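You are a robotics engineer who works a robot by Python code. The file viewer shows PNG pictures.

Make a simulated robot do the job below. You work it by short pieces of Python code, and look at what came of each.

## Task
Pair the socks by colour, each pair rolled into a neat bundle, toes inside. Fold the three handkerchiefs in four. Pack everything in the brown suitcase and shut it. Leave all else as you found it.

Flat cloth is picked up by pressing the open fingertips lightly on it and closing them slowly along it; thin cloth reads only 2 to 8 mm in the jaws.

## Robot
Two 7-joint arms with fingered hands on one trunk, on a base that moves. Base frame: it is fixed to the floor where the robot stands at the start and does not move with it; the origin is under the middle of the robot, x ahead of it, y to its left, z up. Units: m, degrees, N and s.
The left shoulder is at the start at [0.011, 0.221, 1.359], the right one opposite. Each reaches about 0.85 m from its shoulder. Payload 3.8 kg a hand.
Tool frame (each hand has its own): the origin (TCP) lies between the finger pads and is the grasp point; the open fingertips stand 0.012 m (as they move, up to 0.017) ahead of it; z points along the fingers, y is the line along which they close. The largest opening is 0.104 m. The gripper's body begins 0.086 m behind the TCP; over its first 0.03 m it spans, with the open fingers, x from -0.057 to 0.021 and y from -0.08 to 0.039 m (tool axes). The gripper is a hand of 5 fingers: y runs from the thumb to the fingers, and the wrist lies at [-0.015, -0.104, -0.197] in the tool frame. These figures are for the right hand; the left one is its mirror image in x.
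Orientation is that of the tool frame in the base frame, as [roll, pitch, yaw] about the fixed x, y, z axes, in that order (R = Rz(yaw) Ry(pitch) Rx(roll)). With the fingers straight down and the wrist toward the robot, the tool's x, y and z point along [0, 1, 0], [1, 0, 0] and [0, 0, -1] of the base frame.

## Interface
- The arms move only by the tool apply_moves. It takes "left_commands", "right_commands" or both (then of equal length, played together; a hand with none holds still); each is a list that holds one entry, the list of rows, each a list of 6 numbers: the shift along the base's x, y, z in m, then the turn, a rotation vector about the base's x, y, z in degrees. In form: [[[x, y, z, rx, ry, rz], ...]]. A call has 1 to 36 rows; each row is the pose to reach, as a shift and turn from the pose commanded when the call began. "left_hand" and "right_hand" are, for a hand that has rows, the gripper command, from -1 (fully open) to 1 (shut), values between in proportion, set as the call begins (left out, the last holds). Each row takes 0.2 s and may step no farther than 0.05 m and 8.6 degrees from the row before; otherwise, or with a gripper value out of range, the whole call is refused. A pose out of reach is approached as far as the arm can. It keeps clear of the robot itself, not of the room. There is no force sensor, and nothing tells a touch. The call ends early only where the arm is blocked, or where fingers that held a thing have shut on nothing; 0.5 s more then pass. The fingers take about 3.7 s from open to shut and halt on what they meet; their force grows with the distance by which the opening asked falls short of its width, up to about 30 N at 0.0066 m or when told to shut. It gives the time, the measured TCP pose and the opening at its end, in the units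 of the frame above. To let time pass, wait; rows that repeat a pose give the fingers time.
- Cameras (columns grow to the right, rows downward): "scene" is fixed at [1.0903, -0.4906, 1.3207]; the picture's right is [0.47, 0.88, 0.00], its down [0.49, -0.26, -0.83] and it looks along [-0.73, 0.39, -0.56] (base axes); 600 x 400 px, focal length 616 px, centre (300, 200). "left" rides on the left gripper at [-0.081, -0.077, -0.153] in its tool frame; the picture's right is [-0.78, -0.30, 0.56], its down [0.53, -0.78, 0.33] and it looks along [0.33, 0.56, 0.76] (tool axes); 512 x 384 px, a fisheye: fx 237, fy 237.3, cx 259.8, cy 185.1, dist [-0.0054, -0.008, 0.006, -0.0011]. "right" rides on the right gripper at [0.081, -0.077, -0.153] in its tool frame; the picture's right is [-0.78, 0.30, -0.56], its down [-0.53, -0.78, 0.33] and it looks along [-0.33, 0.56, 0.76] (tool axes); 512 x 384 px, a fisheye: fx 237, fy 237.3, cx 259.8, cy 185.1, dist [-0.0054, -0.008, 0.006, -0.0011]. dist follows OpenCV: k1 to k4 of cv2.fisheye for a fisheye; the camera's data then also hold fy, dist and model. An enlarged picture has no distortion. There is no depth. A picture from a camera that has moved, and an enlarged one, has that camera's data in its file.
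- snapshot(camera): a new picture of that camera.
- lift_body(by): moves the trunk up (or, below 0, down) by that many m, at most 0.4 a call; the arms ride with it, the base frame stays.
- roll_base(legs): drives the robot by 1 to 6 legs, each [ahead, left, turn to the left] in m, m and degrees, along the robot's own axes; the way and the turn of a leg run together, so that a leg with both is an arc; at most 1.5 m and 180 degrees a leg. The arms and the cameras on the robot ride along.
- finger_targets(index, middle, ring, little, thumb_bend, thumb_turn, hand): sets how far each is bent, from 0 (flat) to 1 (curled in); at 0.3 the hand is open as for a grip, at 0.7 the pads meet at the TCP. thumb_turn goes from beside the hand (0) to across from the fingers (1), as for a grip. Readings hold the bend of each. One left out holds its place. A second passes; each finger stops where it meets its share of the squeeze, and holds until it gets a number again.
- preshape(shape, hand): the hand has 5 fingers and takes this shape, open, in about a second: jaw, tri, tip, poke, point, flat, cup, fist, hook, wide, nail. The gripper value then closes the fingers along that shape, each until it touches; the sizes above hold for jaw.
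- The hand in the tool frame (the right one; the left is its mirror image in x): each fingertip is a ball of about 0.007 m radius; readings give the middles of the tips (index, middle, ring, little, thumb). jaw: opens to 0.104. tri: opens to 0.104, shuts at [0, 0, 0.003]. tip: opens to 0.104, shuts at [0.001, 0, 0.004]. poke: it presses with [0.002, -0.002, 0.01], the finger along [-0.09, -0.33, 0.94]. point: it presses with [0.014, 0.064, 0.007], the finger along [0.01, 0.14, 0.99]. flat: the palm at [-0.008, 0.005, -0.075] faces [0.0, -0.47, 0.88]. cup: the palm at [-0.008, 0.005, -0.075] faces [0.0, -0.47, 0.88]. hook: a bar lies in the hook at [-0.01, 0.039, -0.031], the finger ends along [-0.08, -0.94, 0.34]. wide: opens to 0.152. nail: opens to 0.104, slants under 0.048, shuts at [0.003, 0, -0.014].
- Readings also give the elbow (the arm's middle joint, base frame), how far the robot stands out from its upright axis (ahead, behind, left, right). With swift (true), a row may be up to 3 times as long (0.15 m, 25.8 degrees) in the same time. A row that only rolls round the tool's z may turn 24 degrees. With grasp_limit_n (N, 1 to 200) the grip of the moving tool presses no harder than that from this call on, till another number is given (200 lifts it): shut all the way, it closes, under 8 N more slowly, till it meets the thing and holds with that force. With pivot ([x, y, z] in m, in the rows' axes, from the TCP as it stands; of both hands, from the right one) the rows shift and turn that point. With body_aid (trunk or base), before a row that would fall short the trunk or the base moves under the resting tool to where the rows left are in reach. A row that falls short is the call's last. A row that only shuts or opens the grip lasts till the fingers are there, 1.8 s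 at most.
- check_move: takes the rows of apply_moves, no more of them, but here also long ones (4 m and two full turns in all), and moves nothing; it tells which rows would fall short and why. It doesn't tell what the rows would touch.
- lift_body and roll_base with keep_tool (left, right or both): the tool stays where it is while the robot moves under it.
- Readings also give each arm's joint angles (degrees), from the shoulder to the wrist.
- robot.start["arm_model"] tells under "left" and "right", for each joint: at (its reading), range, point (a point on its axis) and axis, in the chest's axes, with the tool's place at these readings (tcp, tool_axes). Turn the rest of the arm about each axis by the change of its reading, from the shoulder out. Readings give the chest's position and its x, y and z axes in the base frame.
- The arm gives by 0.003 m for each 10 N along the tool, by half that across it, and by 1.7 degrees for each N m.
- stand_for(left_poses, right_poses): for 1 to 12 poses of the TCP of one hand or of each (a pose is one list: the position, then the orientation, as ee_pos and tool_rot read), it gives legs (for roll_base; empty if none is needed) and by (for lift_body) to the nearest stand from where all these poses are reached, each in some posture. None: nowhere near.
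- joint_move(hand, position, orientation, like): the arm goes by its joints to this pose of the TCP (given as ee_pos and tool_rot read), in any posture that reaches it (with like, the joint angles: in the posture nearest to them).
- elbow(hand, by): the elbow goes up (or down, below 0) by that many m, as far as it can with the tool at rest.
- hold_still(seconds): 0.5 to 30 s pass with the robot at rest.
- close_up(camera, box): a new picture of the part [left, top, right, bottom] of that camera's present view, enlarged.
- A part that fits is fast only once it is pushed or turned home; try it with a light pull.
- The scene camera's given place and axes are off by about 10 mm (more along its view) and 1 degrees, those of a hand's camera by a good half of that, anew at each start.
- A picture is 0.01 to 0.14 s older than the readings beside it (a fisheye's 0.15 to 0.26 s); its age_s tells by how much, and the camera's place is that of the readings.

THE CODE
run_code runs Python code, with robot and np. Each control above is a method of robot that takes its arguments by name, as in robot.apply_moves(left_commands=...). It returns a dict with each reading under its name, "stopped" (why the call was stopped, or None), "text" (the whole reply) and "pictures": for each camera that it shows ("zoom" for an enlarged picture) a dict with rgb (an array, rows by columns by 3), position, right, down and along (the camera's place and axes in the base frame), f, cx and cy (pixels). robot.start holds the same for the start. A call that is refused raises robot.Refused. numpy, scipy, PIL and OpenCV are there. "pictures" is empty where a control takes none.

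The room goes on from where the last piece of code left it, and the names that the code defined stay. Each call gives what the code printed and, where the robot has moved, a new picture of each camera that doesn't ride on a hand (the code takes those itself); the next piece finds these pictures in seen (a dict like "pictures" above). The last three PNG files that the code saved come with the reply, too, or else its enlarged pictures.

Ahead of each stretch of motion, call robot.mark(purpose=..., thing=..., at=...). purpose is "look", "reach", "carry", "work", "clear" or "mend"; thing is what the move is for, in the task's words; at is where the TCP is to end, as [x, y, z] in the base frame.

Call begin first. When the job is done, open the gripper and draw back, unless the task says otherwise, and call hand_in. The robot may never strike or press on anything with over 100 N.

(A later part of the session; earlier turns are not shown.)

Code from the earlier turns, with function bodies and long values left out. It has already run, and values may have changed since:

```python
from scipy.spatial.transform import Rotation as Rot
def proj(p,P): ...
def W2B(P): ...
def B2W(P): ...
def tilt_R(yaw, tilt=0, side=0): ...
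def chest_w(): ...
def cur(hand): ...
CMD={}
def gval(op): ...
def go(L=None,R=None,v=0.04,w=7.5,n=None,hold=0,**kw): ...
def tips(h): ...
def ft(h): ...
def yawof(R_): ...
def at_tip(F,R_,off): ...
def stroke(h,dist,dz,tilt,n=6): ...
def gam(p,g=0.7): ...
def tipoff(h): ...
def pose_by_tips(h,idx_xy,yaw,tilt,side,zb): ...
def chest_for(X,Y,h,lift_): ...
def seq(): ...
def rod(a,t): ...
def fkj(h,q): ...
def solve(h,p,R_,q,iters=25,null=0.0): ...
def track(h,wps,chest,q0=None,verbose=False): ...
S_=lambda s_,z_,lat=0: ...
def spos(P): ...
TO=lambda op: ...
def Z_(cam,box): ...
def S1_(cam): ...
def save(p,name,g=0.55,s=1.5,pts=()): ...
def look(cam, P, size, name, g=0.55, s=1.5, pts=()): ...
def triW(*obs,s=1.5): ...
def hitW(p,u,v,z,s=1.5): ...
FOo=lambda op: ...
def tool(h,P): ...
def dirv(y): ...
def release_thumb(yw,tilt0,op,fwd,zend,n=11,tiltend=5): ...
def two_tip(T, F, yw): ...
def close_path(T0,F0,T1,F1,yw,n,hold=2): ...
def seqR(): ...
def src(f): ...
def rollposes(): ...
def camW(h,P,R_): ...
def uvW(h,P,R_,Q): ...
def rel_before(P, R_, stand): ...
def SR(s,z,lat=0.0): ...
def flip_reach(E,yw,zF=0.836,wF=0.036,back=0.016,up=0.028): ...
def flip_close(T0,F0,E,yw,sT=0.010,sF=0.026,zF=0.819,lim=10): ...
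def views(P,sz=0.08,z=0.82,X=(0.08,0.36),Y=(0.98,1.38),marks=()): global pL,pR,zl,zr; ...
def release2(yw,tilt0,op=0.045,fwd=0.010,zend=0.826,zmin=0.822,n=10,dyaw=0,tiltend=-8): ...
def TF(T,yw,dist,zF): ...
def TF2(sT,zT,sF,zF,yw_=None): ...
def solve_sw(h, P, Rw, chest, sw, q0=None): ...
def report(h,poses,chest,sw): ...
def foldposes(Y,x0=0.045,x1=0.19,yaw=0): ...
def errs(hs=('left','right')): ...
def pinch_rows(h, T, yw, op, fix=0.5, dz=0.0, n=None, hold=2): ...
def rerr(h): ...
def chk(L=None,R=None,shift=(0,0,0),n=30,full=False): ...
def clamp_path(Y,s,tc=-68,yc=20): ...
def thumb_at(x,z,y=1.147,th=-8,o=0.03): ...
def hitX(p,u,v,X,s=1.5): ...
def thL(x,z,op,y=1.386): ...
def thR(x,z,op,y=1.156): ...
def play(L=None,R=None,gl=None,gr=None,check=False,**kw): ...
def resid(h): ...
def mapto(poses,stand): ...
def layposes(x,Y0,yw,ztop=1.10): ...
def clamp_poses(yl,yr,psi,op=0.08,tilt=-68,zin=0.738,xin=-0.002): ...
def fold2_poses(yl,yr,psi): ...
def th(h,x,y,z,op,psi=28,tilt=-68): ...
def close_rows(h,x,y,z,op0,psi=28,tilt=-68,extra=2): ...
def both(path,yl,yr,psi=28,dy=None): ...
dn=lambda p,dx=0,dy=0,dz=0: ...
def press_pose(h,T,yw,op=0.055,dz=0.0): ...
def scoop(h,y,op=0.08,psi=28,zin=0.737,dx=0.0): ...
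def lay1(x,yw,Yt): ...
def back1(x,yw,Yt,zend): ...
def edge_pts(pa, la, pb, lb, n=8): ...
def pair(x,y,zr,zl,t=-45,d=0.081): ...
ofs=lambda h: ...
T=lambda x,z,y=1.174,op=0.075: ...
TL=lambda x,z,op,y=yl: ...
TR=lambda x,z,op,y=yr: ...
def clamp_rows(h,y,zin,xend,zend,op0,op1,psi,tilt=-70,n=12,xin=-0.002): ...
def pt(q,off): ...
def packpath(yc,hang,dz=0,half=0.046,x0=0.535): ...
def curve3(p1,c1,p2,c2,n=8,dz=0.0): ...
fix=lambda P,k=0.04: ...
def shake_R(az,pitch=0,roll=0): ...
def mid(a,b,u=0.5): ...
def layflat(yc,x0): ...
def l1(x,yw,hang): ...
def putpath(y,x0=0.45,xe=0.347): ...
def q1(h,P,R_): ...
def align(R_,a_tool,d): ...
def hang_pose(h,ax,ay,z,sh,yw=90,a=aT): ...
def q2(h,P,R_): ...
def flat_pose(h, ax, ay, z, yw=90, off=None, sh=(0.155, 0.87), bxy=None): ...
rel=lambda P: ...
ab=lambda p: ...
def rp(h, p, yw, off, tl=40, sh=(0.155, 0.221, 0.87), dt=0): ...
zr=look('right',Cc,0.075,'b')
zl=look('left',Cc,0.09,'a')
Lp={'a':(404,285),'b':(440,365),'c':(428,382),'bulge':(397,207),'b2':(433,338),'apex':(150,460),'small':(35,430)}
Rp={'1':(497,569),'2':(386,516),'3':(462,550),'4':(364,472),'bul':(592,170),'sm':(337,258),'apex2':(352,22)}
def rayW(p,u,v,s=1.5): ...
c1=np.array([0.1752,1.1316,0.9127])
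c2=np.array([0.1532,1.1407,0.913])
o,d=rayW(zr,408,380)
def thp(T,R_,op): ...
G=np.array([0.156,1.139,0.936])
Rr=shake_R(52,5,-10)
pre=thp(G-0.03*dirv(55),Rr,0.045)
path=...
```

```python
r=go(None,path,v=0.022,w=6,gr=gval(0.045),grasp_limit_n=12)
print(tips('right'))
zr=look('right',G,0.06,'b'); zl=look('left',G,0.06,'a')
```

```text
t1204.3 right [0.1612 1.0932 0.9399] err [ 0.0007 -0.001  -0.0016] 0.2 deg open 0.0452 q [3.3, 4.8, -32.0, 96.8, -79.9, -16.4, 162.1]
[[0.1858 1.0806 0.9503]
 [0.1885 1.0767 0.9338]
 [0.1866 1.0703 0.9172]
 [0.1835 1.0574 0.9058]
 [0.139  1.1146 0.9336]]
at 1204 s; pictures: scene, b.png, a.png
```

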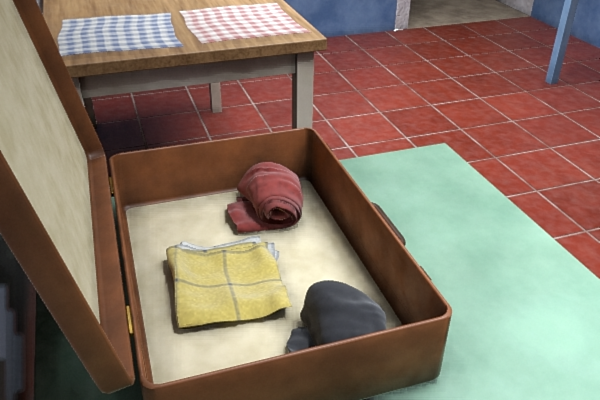

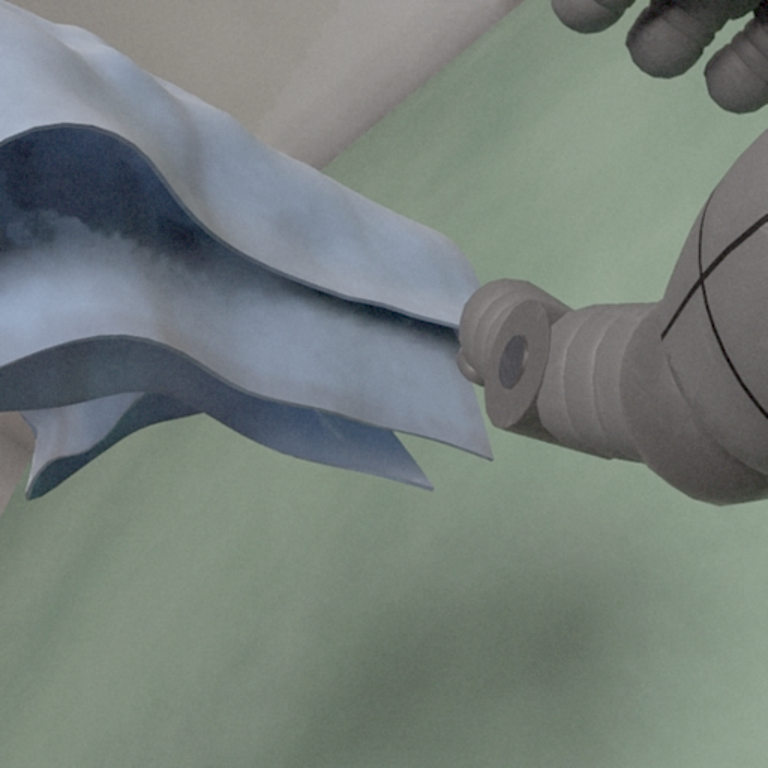

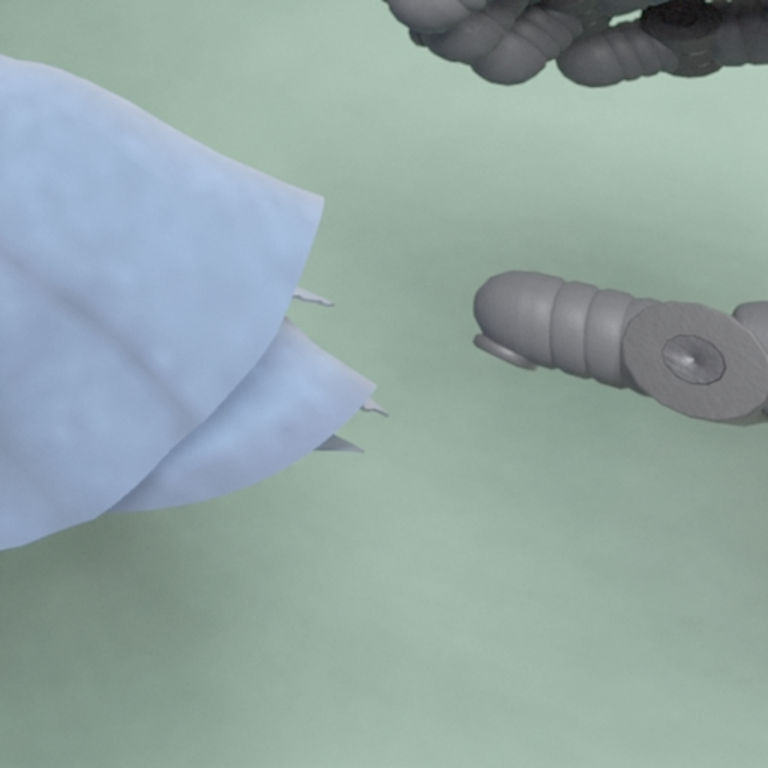

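```python
Tt=triW((zl,508,305),(zr,494,320)); print('thumb',Tt,tips('right')[4])
print('c2',triW((zl,388,414),(zr,492,459)),'c4',triW((zl,363,451),(zr,433,489)))
print('c1 at z',hitW(zl,334,304,0.9127))
for P in (G,(0.183,1.152,0.936),(0.168,1.134,0.936),(0.146,1.142,0.936)):
    print(P,proj(zr,W2B(np.array(P)))*1.5,proj(zl,W2B(np.array(P)))*1.5)
```

```text
thumb (array([0.143 , 1.1145, 0.9394]), array([0.0004, 0.0004])) [0.139  1.1146 0.9336]
c2 (array([0.1523, 1.1406, 0.9118]), array([0.0004, 0.0004])) c4 (array([0.1475, 1.1492, 0.9174]), array([0.0005, 0.0005]))
c1 at z [0.1734 1.1327 0.9127]
[0.156 1.139 0.936] [402.2873 360.9407] [338.581  338.1353]
(0.183, 1.152, 0.936) [366.6309 298.8774] [187.3359 276.4541]
(0.168, 1.134, 0.936) [427.8487 298.303 ] [310.9523 275.4617]
(0.146, 1.142, 0.936) [383.9453 414.4822] [369.0557 391.3769]
at 1204 s; pictures: none, as the robot has not moved
```

```python
r=go(None,[thp((0.152,1.138,0.931),Rr,0.045),thp((0.164,1.146,0.931),Rr,0.045),thp((0.178,1.153,0.931),Rr,0.045)],v=0.007)
print(tips('right'))
zr=look('right',np.array([0.17,1.145,0.935]),0.055,'b'); zl=look('left',G,0.06,'a')
```

```text
t1207.0 right [0.2007 1.1322 0.9353] err [ 0.0009 -0.0006 -0.0012] 0.2 deg open 0.0452 q [13.0, -0.3, -35.2, 84.0, -86.1, -19.0, 169.7]
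[[0.2253 1.1196 0.9457]
 [0.2279 1.1157 0.9292]
 [0.226  1.1093 0.9126]
 [0.2219 1.0968 0.9004]
 [0.1784 1.1536 0.929 ]]
at 1207 s; pictures: scene, b.png, a.png
```

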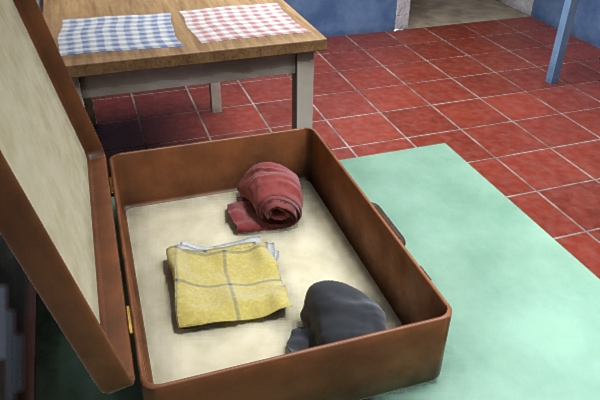

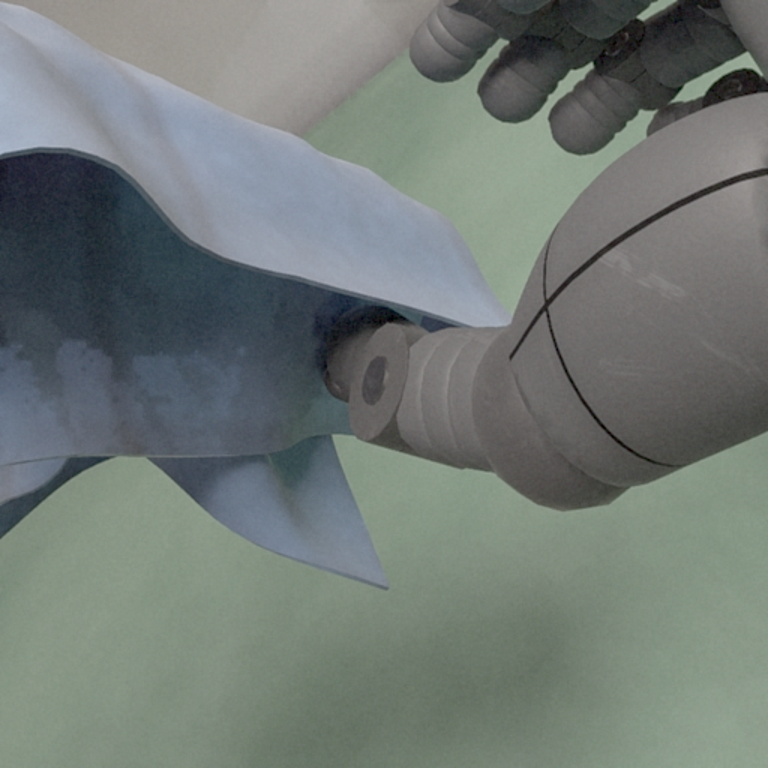

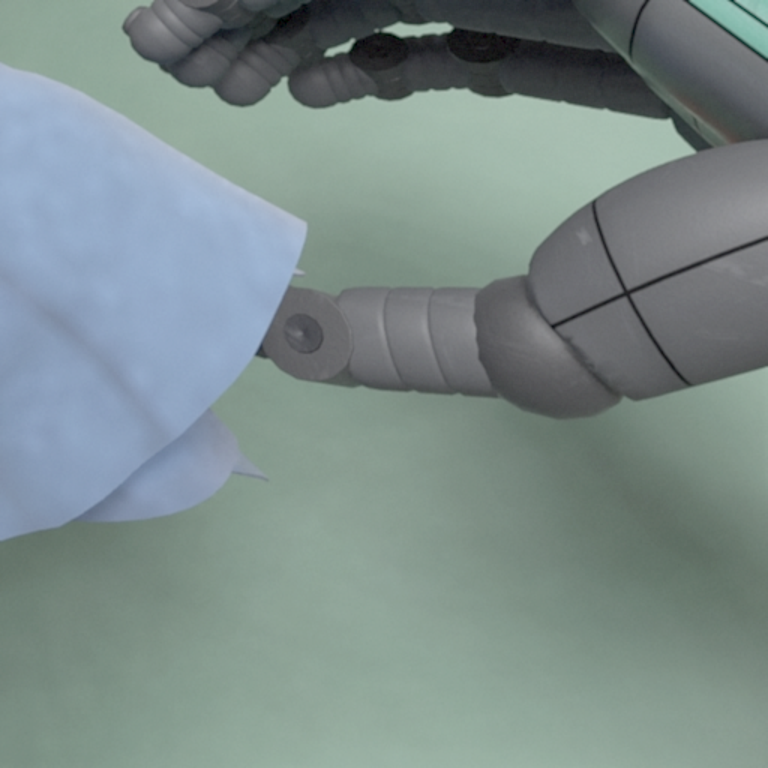

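```python
Ta=np.array([0.178,1.153,0.931]); Tb=Ta+0.009*dirv(15)+np.array([0.002,-0.003,0])
Rs=[thp(Ta+(Tb-Ta)*min(1,(i+1)/4),Rr,max(0,0.045-0.0056*(i+0.7))) for i in range(11)]
print(chk(None,Rs))
r=play(None,Rs,gr=1,grasp_limit_n=12); ft('right')
zr=look('right',np.array([0.18,1.145,0.935]),0.055,'b'); zl=look('left',G,0.06,'a')
```

```text
every row is in reach
t1209.7 right [0.1943 1.1451 0.9313] err [ 0.0015 -0.0004 -0.0013] 0.2 deg open 0.0 q [14.5, 1.0, -39.6, 82.9, -85.7, -23.1, 171.9]
right tips [[0.0075, 0.0033, 0.0042], [-0.0114, 0.0013, 0.0032], [-0.0281, -0.0003, 0.0005], [-0.0416, 0.0017, -0.0117], [-0.0012, -0.0067, 0.0036]] [0.69, 0.71, 0.72, 0.72, 0.7, 1.0] z [0.9389 0.9201 0.9036 0.8918 0.9287]
at 1210 s; pictures: scene, b.png, a.png
```

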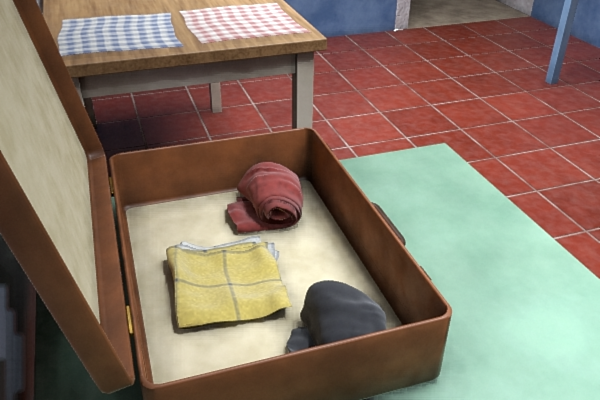

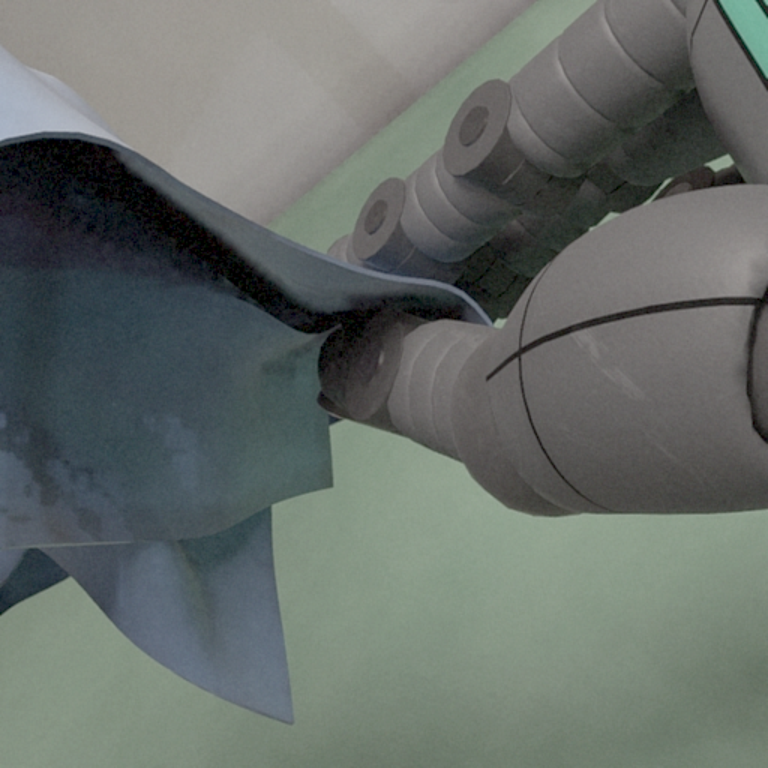

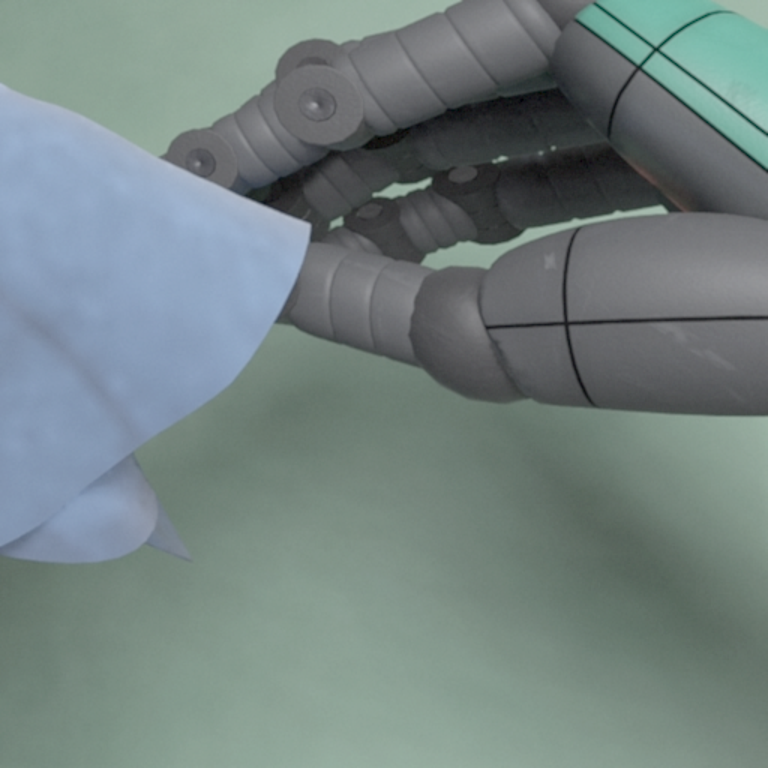

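```python
def slerp(Ra,Rb_,s): return Rot.from_rotvec(s*Rot.from_matrix(Rb_@Ra.T).as_rotvec()).as_matrix()@Ra
Re=tilt_R(25,-35)
PR=[(np.array([0.198,1.105,0.965]),slerp(Rr,Re,0.35)),(np.array([0.20,1.08,1.015]),slerp(Rr,Re,0.7)),(np.array([0.20,1.072,1.06]),Re)]
print(chk(None,PR))
if chk(None,PR).startswith('every'):
    r=go(None,PR,v=0.015,w=6)
zr=look('right',np.array([0.19,1.15,1.0]),0.14,'b'); zl=look('left',np.array([0.19,1.14,1.0]),0.13,'a')
```

```text
every row is in reach
t1214.3 right [0.2011 1.0715 1.0587] err [ 0.0011 -0.0005 -0.0013] 0.0 deg open 0.0 q [70.0, 37.5, -75.0, 110.9, 12.4, -50.3, 64.8]
at 1215 s; pictures: scene, b.png, a.png
```

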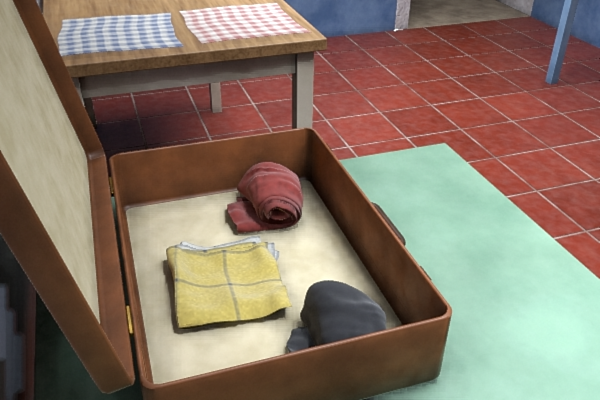

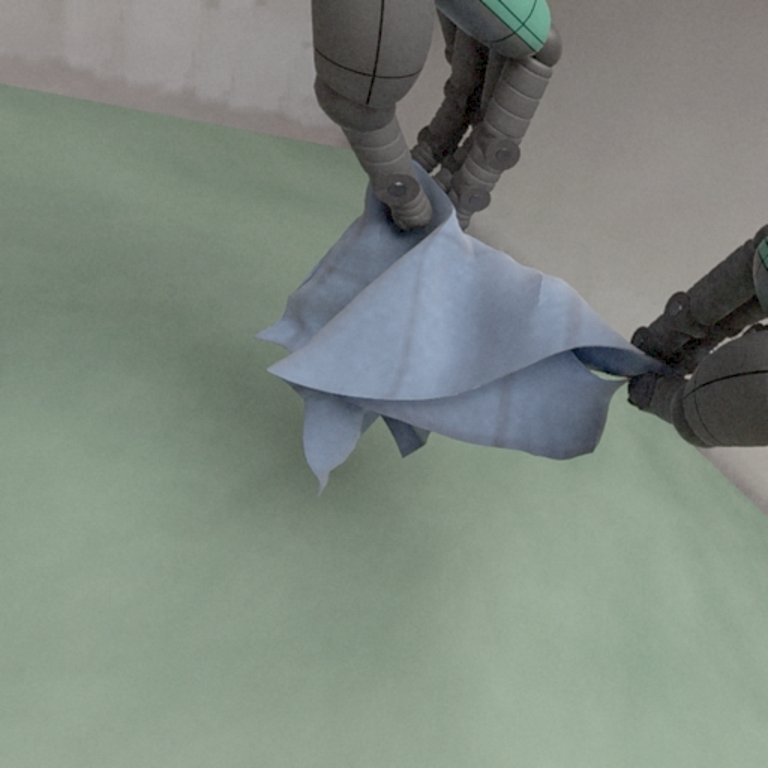

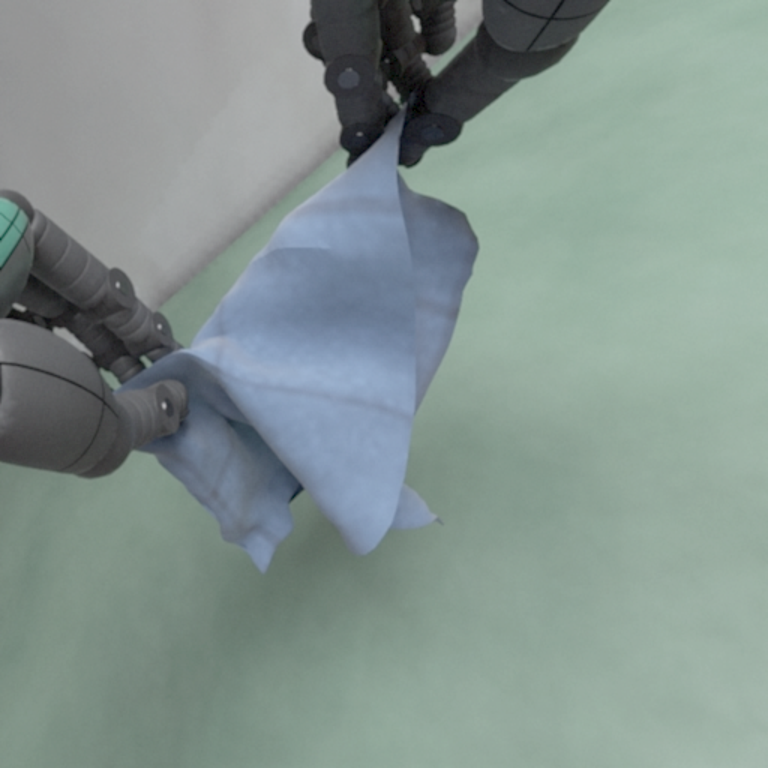

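```python
shake_L=lambda az,pitch=0,roll=0: shake_R(az,pitch,180+roll)
pL0,RL0=CMD['left']
RLw=shake_L(-35,20,25)
PL=[(pL0+np.array([0,0.002,0.004]),RL0),(pL0+np.array([-0.01,0.03,0.025]),RL0),(np.array([0.15,1.28,1.07]),slerp(RL0,RLw,0.5)),(np.array([0.13,1.29,1.02]),RLw)]
PR=[(np.array([0.20,1.072,1.065]),Re),(np.array([0.20,1.07,1.10]),Re),(np.array([0.215,1.08,1.15]),tilt_R(20,-35)),(np.array([0.23,1.09,1.185]),tilt_R(15,-35))]
print(chk(PL,PR))
r=go(PL[:1],PR[:1],n=5,gl=gval(0.045))
r=go(PL[1:],PR[1:],v=0.016,w=6)
Cc=np.array([0.23,1.11,1.02])
zr=look('right',Cc,0.13,'b'); zl=look('left',Cc,0.19,'a')
```

```text
every row is in reach
t1218.1 left [0.1922 1.1998 1.0649] err [ 0.002  -0.0003 -0.0005] 0.1 deg open 0.0455 q [37.0, 41.2, -28.1, 119.2, 28.4, -65.8, 30.4]
t1218.1 right [0.2016 1.0721 1.0645] err [ 0.0016  0.0001 -0.0005] 0.0 deg open 0.0 q [70.5, 37.4, -74.7, 111.0, 13.3, -50.7, 64.3]
t1221.6 left [0.1311 1.2893 1.0195] err [ 0.0011 -0.0007 -0.0005] 0.2 deg open 0.0455 q [-15.2, 11.3, 7.3, 128.7, 13.5, -22.3, 58.7]
t1221.6 right [0.2306 1.0893 1.1849] err [ 0.0006 -0.0007 -0.0001] 0.2 deg open 0.0 q [84.1, 25.8, -69.4, 102.7, 23.4, -68.3, 61.6]
at 1222 s; pictures: scene, b.png, a.png
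```

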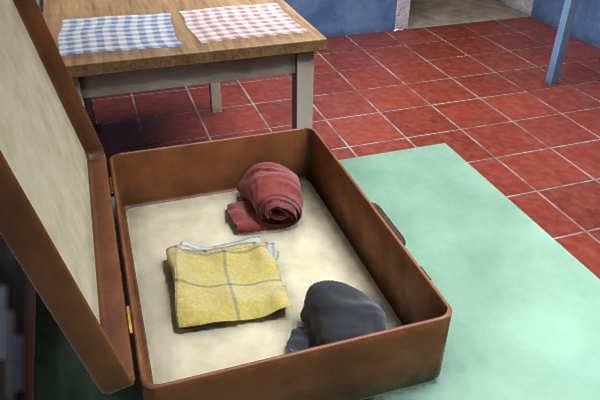

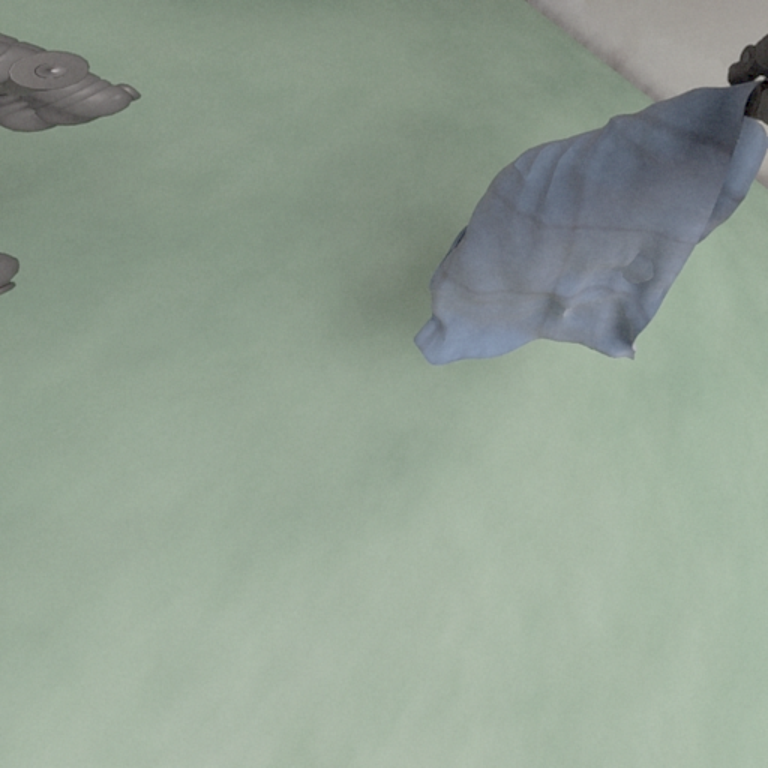

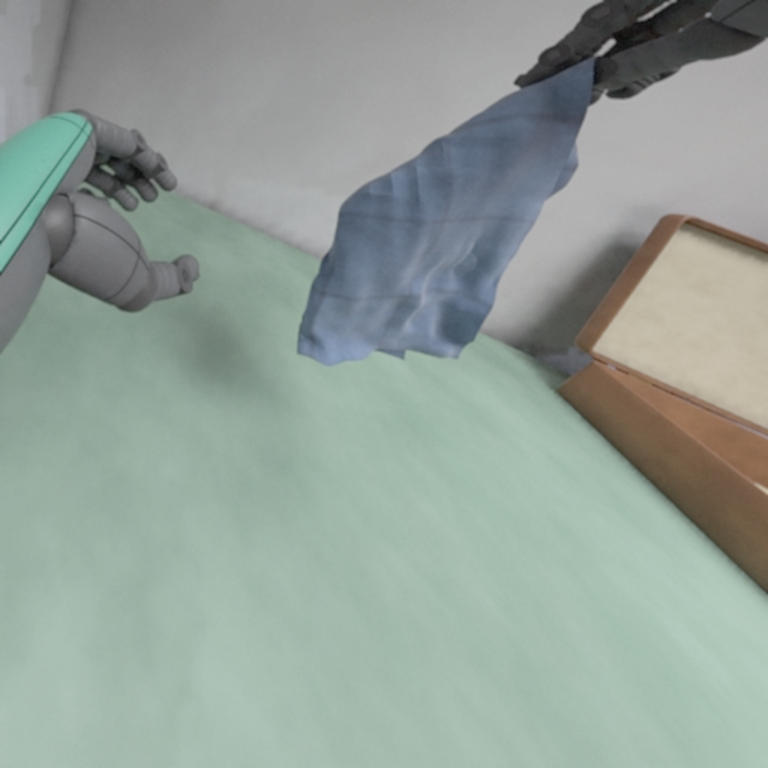

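```python
import time; time.sleep(3)
Cc=np.array([0.23,1.11,1.04])
zr=look('right',np.array([0.23,1.11,1.02]),0.08,'b'); zl=look('left',Cc,0.15,'a')
print(B2W(zl['position']),B2W(zr['position']))
```

```text
[-0.0318  1.2806  1.1056] [0.0626 1.1299 1.2694]
at 1222 s; pictures: b.png, a.png
```

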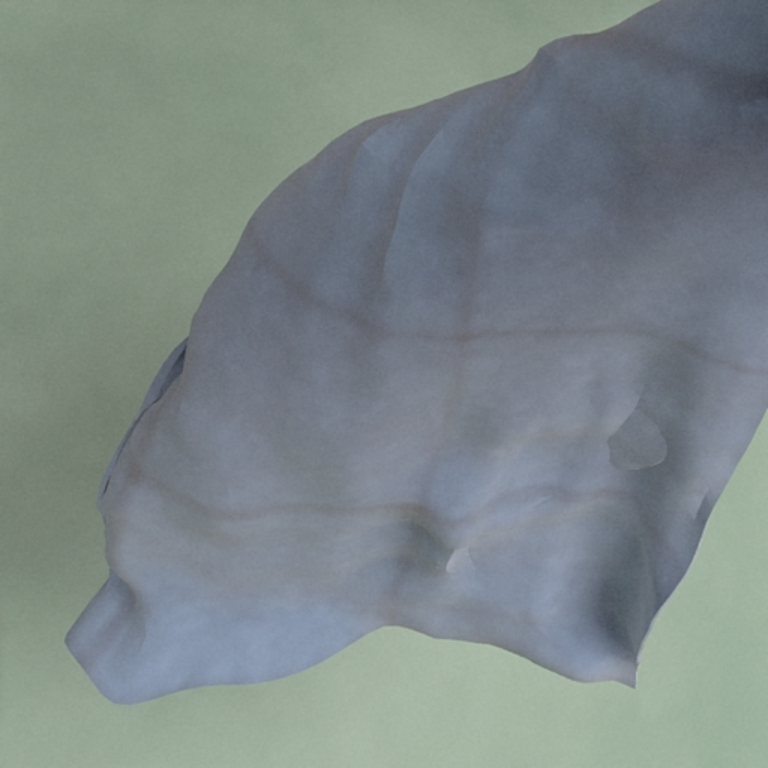

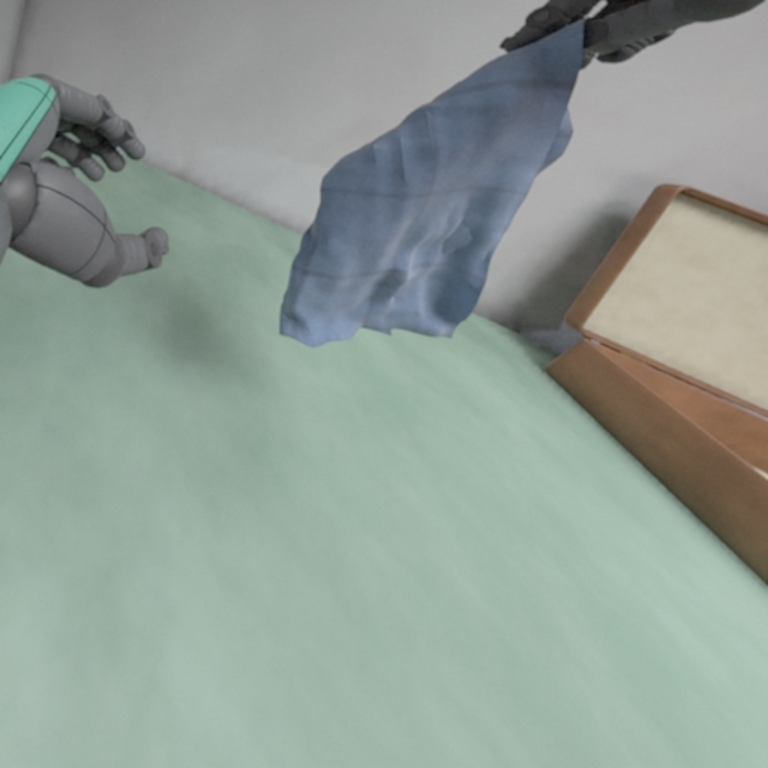

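```python
for nm,a,b in (('corner',(452,336),(635,686)),('bl',(312,346),(120,703)),('bl2',(280,332),(66,640)),('poke',(455,238),(638,440)),('poke2',(408,272),(455,560)),('left',(323,180),(255,215))):
    print(nm,triW((zl,*a),(zr,*b)))
zl2=look('left',np.array([0.215,1.10,1.01]),0.075,'a',g=0.45)
zs=S1_('scene'); print(proj(zs,W2B(np.array([0.23,1.1,1.0]))))
```

```text
corner (array([0.2157, 1.0096, 0.972 ]), array([0.001, 0.001]))
bl (array([0.1793, 1.1155, 0.9288]), array([0.0008, 0.0008]))
bl2 (array([0.1866, 1.1355, 0.9199]), array([0.0016, 0.0016]))
poke (array([0.2155, 1.0603, 1.0487]), array([0.001, 0.001]))
poke2 (array([0.1972, 1.0803, 1.0132]), array([0.0041, 0.0041]))
left (array([0.2078, 1.164 , 1.0494]), array([0.0034, 0.0034]))
[3848.1635 3177.7303]
at 1222 s; pictures: a.png
```

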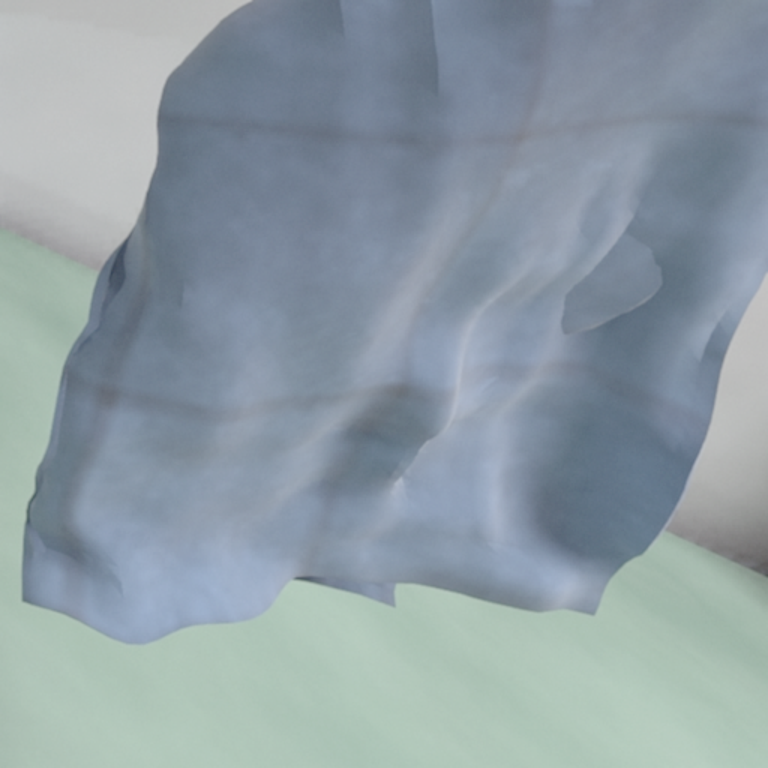

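```python
PR=[(np.array([0.215,1.09,1.185]),tilt_R(50,-33)),(np.array([0.18,1.10,1.185]),tilt_R(90,-32))]
RLv=shake_L(-62,18,20)
PL=[(np.array([0.16,1.31,1.02]),slerp(RLw,RLv,0.5)),(np.array([0.20,1.30,1.01]),RLv)]
print(chk(PL,PR))
if chk(PL,PR).startswith('every'):
    r=go(PL,PR,v=0.015,w=5)
    robot.hold_still(seconds=1.5)
Cc=np.array([0.20,1.10,1.04])
zr=look('right',np.array([0.20,1.10,1.02]),0.09,'b'); zl=look('left',Cc,0.15,'a')
print(B2W(zl['position']),B2W(zr['position']))
```

```text
every row is in reach
t1226.1 left [0.2012 1.2994 1.0099] err [ 0.0012 -0.0006 -0.0001] 0.1 deg open 0.0455 q [23.4, 68.0, -39.9, 99.6, 48.5, 11.5, 80.0]
t1226.1 right [0.1809 1.0999 1.1848] err [ 0.0009 -0.0001 -0.0002] 0.3 deg open 0.0 q [81.7, 22.1, -55.3, 67.2, 120.5, -67.9, -53.2]
[0.055  1.3684 1.099 ] [0.0966 0.9503 1.2781]
at 1228 s; pictures: scene, b.png, a.png
```

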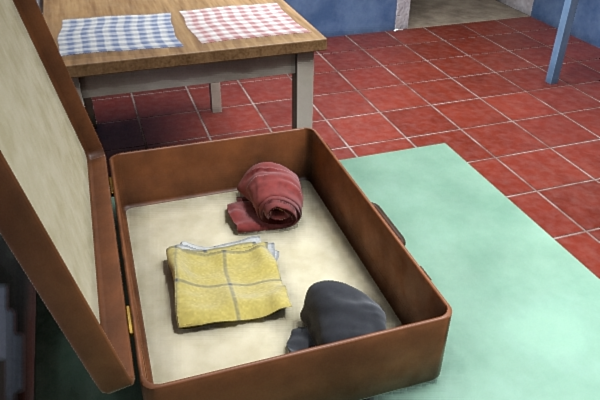

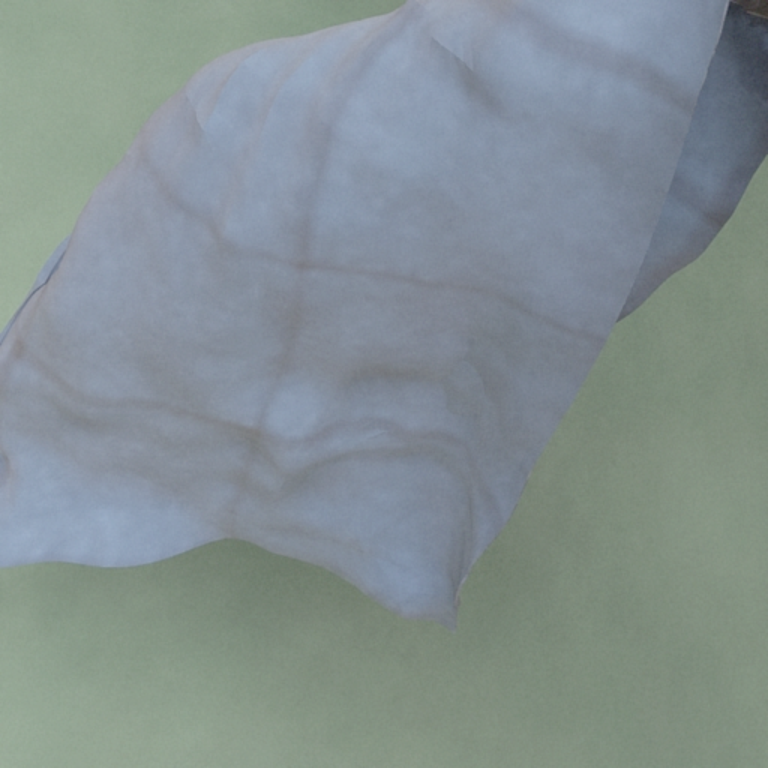

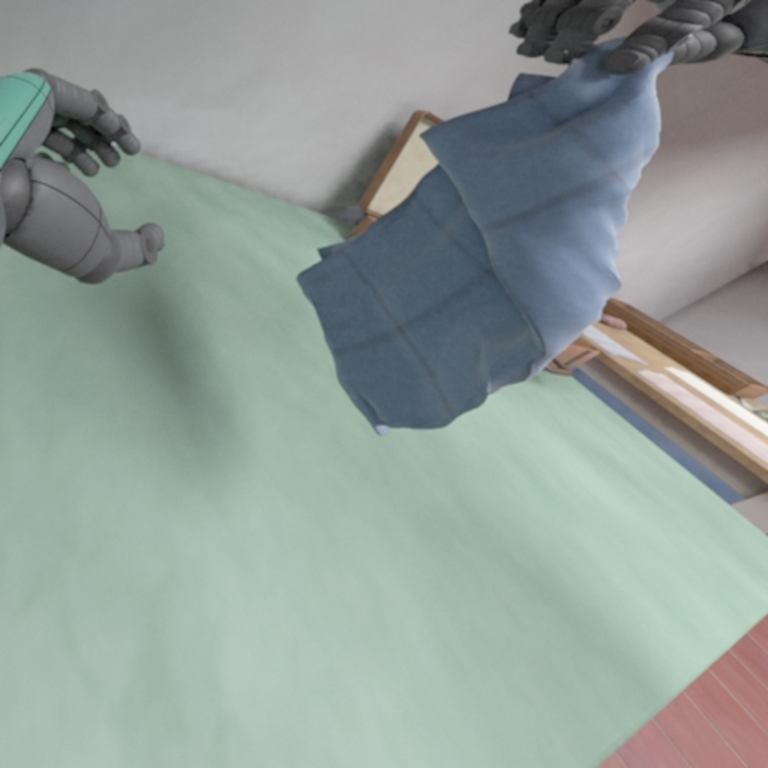

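```python
za=look('left',np.array([0.19,1.11,1.12]),0.085,'a',g=0.4); zb=look('left',np.array([0.21,1.10,1.0]),0.095,'b',g=0.4)
zr=look('right',np.array([0.19,1.10,1.07]),0.13,'c',g=0.5)
```

```text
at 1228 s; pictures: a.png, b.png, c.png
```

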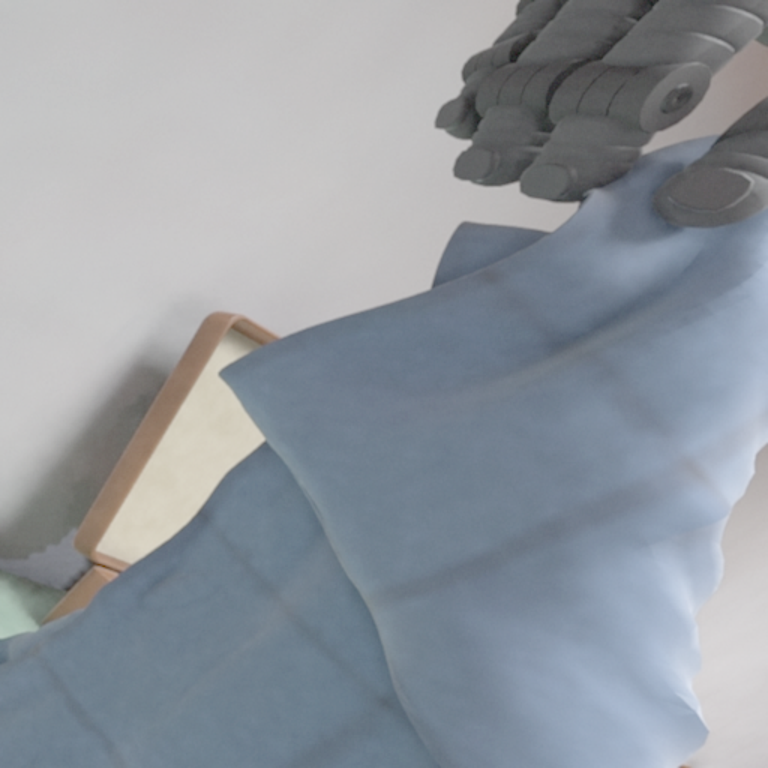

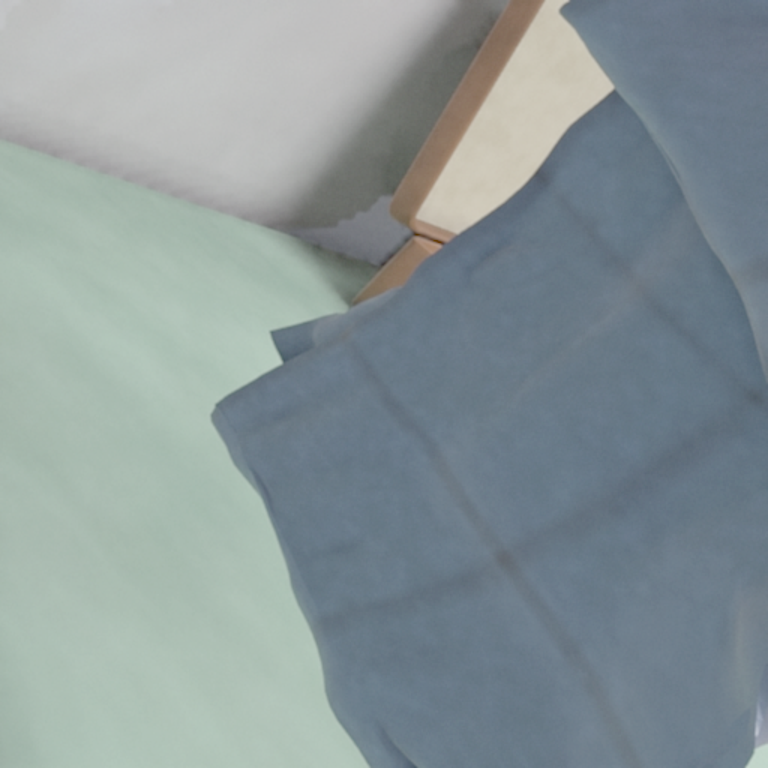

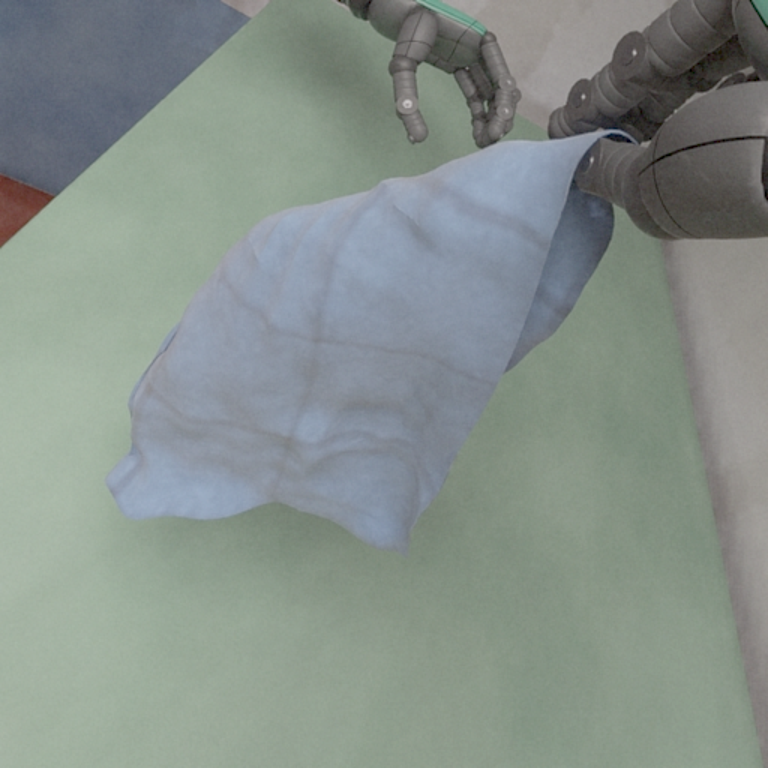

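```python
c4=triW((zb,272,330),(zr,403,553)); print('c4',c4)
# carry the earlier view along with the hand's turn
p_old=np.array([0.2306,1.0893,1.1849]); p_new=cur('right')[0]; Rz=Rot.from_euler('z',75,degrees=True).as_matrix()
tr=lambda P: p_new+Rz@(np.array(P)-p_old)
print('c4 predicted',tr([0.2157,1.0096,0.972]))
o1,d1=rayW(zl2,395,605); o1n=tr(o1); d1n=Rz@d1
o2,d2=rayW(zb,213,410)
A=np.array([d1n,-d2]).T; t=np.linalg.lstsq(A,o2-o1n,rcond=None)[0]; print('c3',o1n+t[0]*d1n,o2+t[1]*d2)
print('fold end',triW((zl,380,432),(zr,108,482)))
print('hem4',[hitW(zr,u,v,z) for u,v,z in ((505,372,1.07),(440,500,1.0))])
print('line x',triW((zb,545,180),(zr,502,380)))
```

```text
c4 (array([0.2442, 1.0588, 0.9677]), array([0.0013, 0.0013]))
c4 predicted [0.254  1.0649 0.9719]
c3 [0.2297 1.0795 0.9424] [0.2284 1.0799 0.9402]
fold end (array([0.1171, 1.0745, 0.919 ]), array([0.0008, 0.0008]))
hem4 [array([0.2265, 1.0885, 1.07  ]), array([0.2409, 1.0678, 1.    ])]
line x (array([0.2151, 1.0775, 1.0724]), array([0.008, 0.008]))
at 1228 s; pictures: none, as the robot has not moved
```

```python
def plan(p,yw,tl=-32):
    Rz=Rot.from_euler('z',yw-90,degrees=True).as_matrix()
    c=np.array(p)+Rz@(np.array([0.2442,1.0588,0.9677])-p_new); az=173+yw-90
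    PR=[(np.array([0.21,1.09,1.185]),tilt_R(45,-32)),((np.array(p)+np.array([0.22,1.09,1.185]))/2,tilt_R((yw+30)/2,-32)),(np.array(p),tilt_R(yw,tl))]
    Rl=shake_L(az-22,5,0); g=c+np.array([0,0,0.02])
    PL=[(np.array([0.12,1.28,1.0]),shake_L(-30,12,10)),((g-0.10*dirv(az)+np.array([0.10,1.25,1.0]))/2,shake_L((az-52)/2,8,5)),(g-0.07*dirv(az),Rl)]
    return PL,PR,(g+0.025*dirv(az),Rl),c,az
for p in ((0.22,1.10,1.185),(0.22,1.17,1.185),(0.20,1.14,1.15),(0.26,1.10,1.15)):
    for yw in (-25,-45,-60):
        PL,PR,G_,c,az=plan(p,yw)
        print(p,yw,az,c.round(3),chk(PL+[G_],PR+[PR[-1]])[:110],track('left',[CMD['left']]+PL+[G_],chest_w()),track('right',[CMD['right']]+PR,chest_w()))
```

```text
(0.22, 1.1, 1.185) -25 58 [0.156 1.06  0.968] left hand would fall short: row 22, 23, 24, 25, 26, 27, 28, 29, 30 (row 22: the arm would meet the robot's bod (np.float64(0.1788), np.float64(0.0), np.float64(0.94)) (np.float64(0.0), np.float64(6.8), np.float64(1.14))
(0.22, 1.1, 1.185) -45 38 [0.146 1.084 0.968] left hand would fall short: row 25, 26 (row 25: the arm would meet the robot's body; short by 0.01 m and 3.0 d (np.float64(0.165), np.float64(0.0), np.float64(0.94)) (np.float64(0.0091), np.float64(0.0), np.float64(1.14))
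(0.22, 1.1, 1.185) -60 23 [0.145 1.104 0.968] right hand would fall short: row 30 (row 30: joint 2, 6 at its end (1 is at the shoulder); short by 0.002 m an (np.float64(0.164), np.float64(0.0), np.float64(0.94)) (np.float64(0.0529), np.float64(0.0), np.float64(1.14))
(0.22, 1.17, 1.185) -25 58 [0.156 1.13  0.968] left hand would fall short: row 23, 24, 25, 26, 27, 28, 29, 30 (row 23: the arm would meet the robot's body; s (np.float64(0.1618), np.float64(0.0), np.float64(0.94)) (np.float64(0.0), np.float64(8.4), np.float64(1.14))
(0.22, 1.17, 1.185) -45 38 [0.146 1.154 0.968] right hand would fall short: row 29, 30 (row 29: joint 2 at its end (1 is at the shoulder); short by 0.003 m a (np.float64(0.1592), np.float64(0.0), np.float64(0.94)) (np.float64(0.097), np.float64(0.0), np.float64(1.14))
(0.22, 1.17, 1.185) -60 23 [0.145 1.174 0.968] right hand would fall short: row 27, 28, 29, 30 (row 27: joint 2 at its end (1 is at the shoulder); short by 0 (np.float64(0.1402), np.float64(0.0), np.float64(0.94)) (np.float64(0.2746), np.float64(0.0), np.float64(1.14))
(0.2, 1.14, 1.15) -25 58 [0.136 1.1   0.933] left hand would fall short: row 22, 23, 24, 25, 26, 27, 28, 29, 30 (row 22: the arm would meet the robot's bod (np.float64(0.1354), np.float64(0.0), np.float64(0.94)) (np.float64(0.0), np.float64(5.2), np.float64(1.14))
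(0.2, 1.14, 1.15) -45 38 [0.126 1.124 0.933] every row is in reach (np.float64(0.1403), np.float64(0.0), np.float64(0.94)) (np.float64(0.0115), np.float64(0.0), np.float64(1.14))
(0.2, 1.14, 1.15) -60 23 [0.125 1.144 0.933] right hand would fall short: row 29, 30 (row 29: joint 2, 6 at its end (1 is at the shoulder); short by 0.005  (np.float64(0.1292), np.float64(0.0), np.float64(0.94)) (np.float64(0.3722), np.float64(0.0), np.float64(1.14))
(0.26, 1.1, 1.15) -25 58 [0.196 1.06  0.933] left hand would fall short: row 22, 23, 24, 25, 26, 27, 28, 29, 30 (row 22: the arm would meet the robot's bod (np.float64(0.324), np.float64(0.0), np.float64(0.94)) (np.float64(0.0), np.float64(15.0), np.float64(1.14))
(0.26, 1.1, 1.15) -45 38 [0.186 1.084 0.933] left hand would fall short: row 25 (row 25: the arm would meet the robot's body; short by 0.003 m and 1.0 degr (np.float64(0.1517), np.float64(0.0), np.float64(0.94)) (np.float64(0.0), np.float64(2.6), np.float64(1.14))
(0.26, 1.1, 1.15) -60 23 [0.185 1.104 0.933] right hand would fall short: row 29, 30 (row 29: joint 2 at its end (1 is at the shoulder); short by 0.005 m a (np.float64(0.1484), np.float64(0.0), np.float64(0.94)) (np.float64(0.2292), np.float64(0.0), np.float64(1.14))
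at 1228 s; pictures: scene
```

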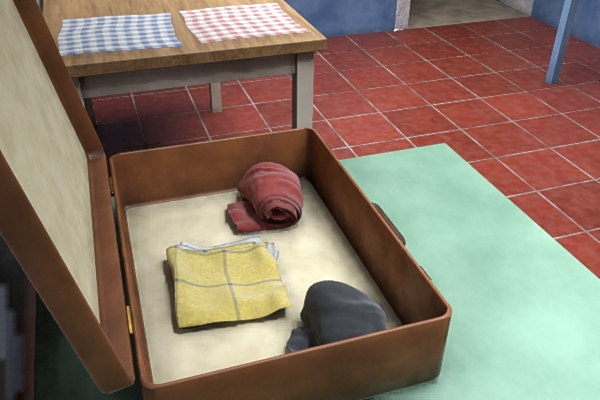

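```python
for p in ((0.24,1.14,1.15),(0.27,1.14,1.15),(0.24,1.17,1.14),(0.28,1.17,1.14),(0.22,1.20,1.14),(0.26,1.20,1.13)):
    for yw in (-30,-38,-45):
        PL,PR,G_,c,az=plan(p,yw)
        print(p,yw,az,c.round(3),chk(PL+[G_],PR+[PR[-1]])[:130])
```

```text
(0.24, 1.14, 1.15) -30 53 [0.173 1.106 0.933] left hand would fall short: row 23, 24, 25, 26, 27, 28, 29 (row 23: the arm would meet the robot's body; short by 0.006 m and 2.0 
(0.24, 1.14, 1.15) -38 45 [0.169 1.115 0.933] left hand would fall short: row 25, 26 (row 25: the arm would meet the robot's body; short by 0.012 m and 4.0 degrees; another pos
(0.24, 1.14, 1.15) -45 38 [0.166 1.124 0.933] right hand would fall short: row 30 (row 30: joint 2 at its end (1 is at the shoulder); short by 0.003 m and 3.0 degrees; no clear
(0.27, 1.14, 1.15) -30 53 [0.203 1.106 0.933] left hand would fall short: row 24, 25, 26, 27, 28, 29, 30 (row 24: the arm would meet the robot's body; short by 0.013 m and 4.0 
(0.27, 1.14, 1.15) -38 45 [0.199 1.115 0.933] left hand would fall short: row 25, 26 (row 25: the arm would meet the robot's body; short by 0.006 m and 2.0 degrees; another pos
(0.27, 1.14, 1.15) -45 38 [0.196 1.124 0.933] right hand would fall short: row 29, 30 (row 29: joint 2 at its end (1 is at the shoulder); short by 0.003 m and 2.0 degrees; no c
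(0.24, 1.17, 1.14) -30 53 [0.173 1.136 0.923] left hand would fall short: row 24, 25, 26, 27, 28 (row 24: the arm would meet the robot's body; short by 0.006 m and 2.0 degrees;
(0.24, 1.17, 1.14) -38 45 [0.169 1.145 0.923] right hand would fall short: row 30 (row 30: joint 2 at its end (1 is at the shoulder); short by 0.005 m and 3.0 degrees; no clear
(0.24, 1.17, 1.14) -45 38 [0.166 1.154 0.923] right hand would fall short: row 29, 30 (row 29: joint 2 at its end (1 is at the shoulder); short by 0.005 m and 4.0 degrees; no c
(0.28, 1.17, 1.14) -30 53 [0.213 1.136 0.923] left hand would fall short: row 25, 26, 27, 28 (row 25: the arm would meet the robot's body; short by 0.012 m and 4.0 degrees; ano
(0.28, 1.17, 1.14) -38 45 [0.209 1.145 0.923] right hand would fall short: row 29, 30 (row 29: joint 2 at its end (1 is at the shoulder); short by 0.005 m and 3.0 degrees; no c
(0.28, 1.17, 1.14) -45 38 [0.206 1.154 0.923] right hand would fall short: row 28, 29, 30 (row 28: joint 2 at its end (1 is at the shoulder); short by 0.006 m and 3.0 degrees; 
(0.22, 1.2, 1.14) -30 53 [0.153 1.166 0.923] left hand would fall short: row 25, 26, 27 (row 25: the arm would meet the robot's body; short by 0.007 m and 3.0 degrees; another
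(0.22, 1.2, 1.14) -38 45 [0.149 1.175 0.923] right hand would fall short: row 29, 30 (row 29: joint 2 at its end (1 is at the shoulder); short by 0.005 m and 2.0 degrees; no c
(0.22, 1.2, 1.14) -45 38 [0.146 1.184 0.923] right hand would fall short: row 28, 29, 30 (row 28: joint 2 at its end (1 is at the shoulder); short by 0.005 m and 3.0 degrees; 
(0.26, 1.2, 1.13) -30 53 [0.193 1.166 0.913] left hand would fall short: row 25, 26 (row 25: the arm would meet the robot's body; short by 0.005 m and 2.0 degrees; another pos
(0.26, 1.2, 1.13) -38 45 [0.189 1.175 0.913] right hand would fall short: row 29, 30 (row 29: joint 2 at its end (1 is at the shoulder); short by 0.011 m and 6.0 degrees; no c
(0.26, 1.2, 1.13) -45 38 [0.186 1.184 0.913] right hand would fall short: row 28, 29, 30 (row 28: joint 2 at its end (1 is at the shoulder); short by 0.011 m and 6.0 degrees;
at 1228 s; pictures: scene
```

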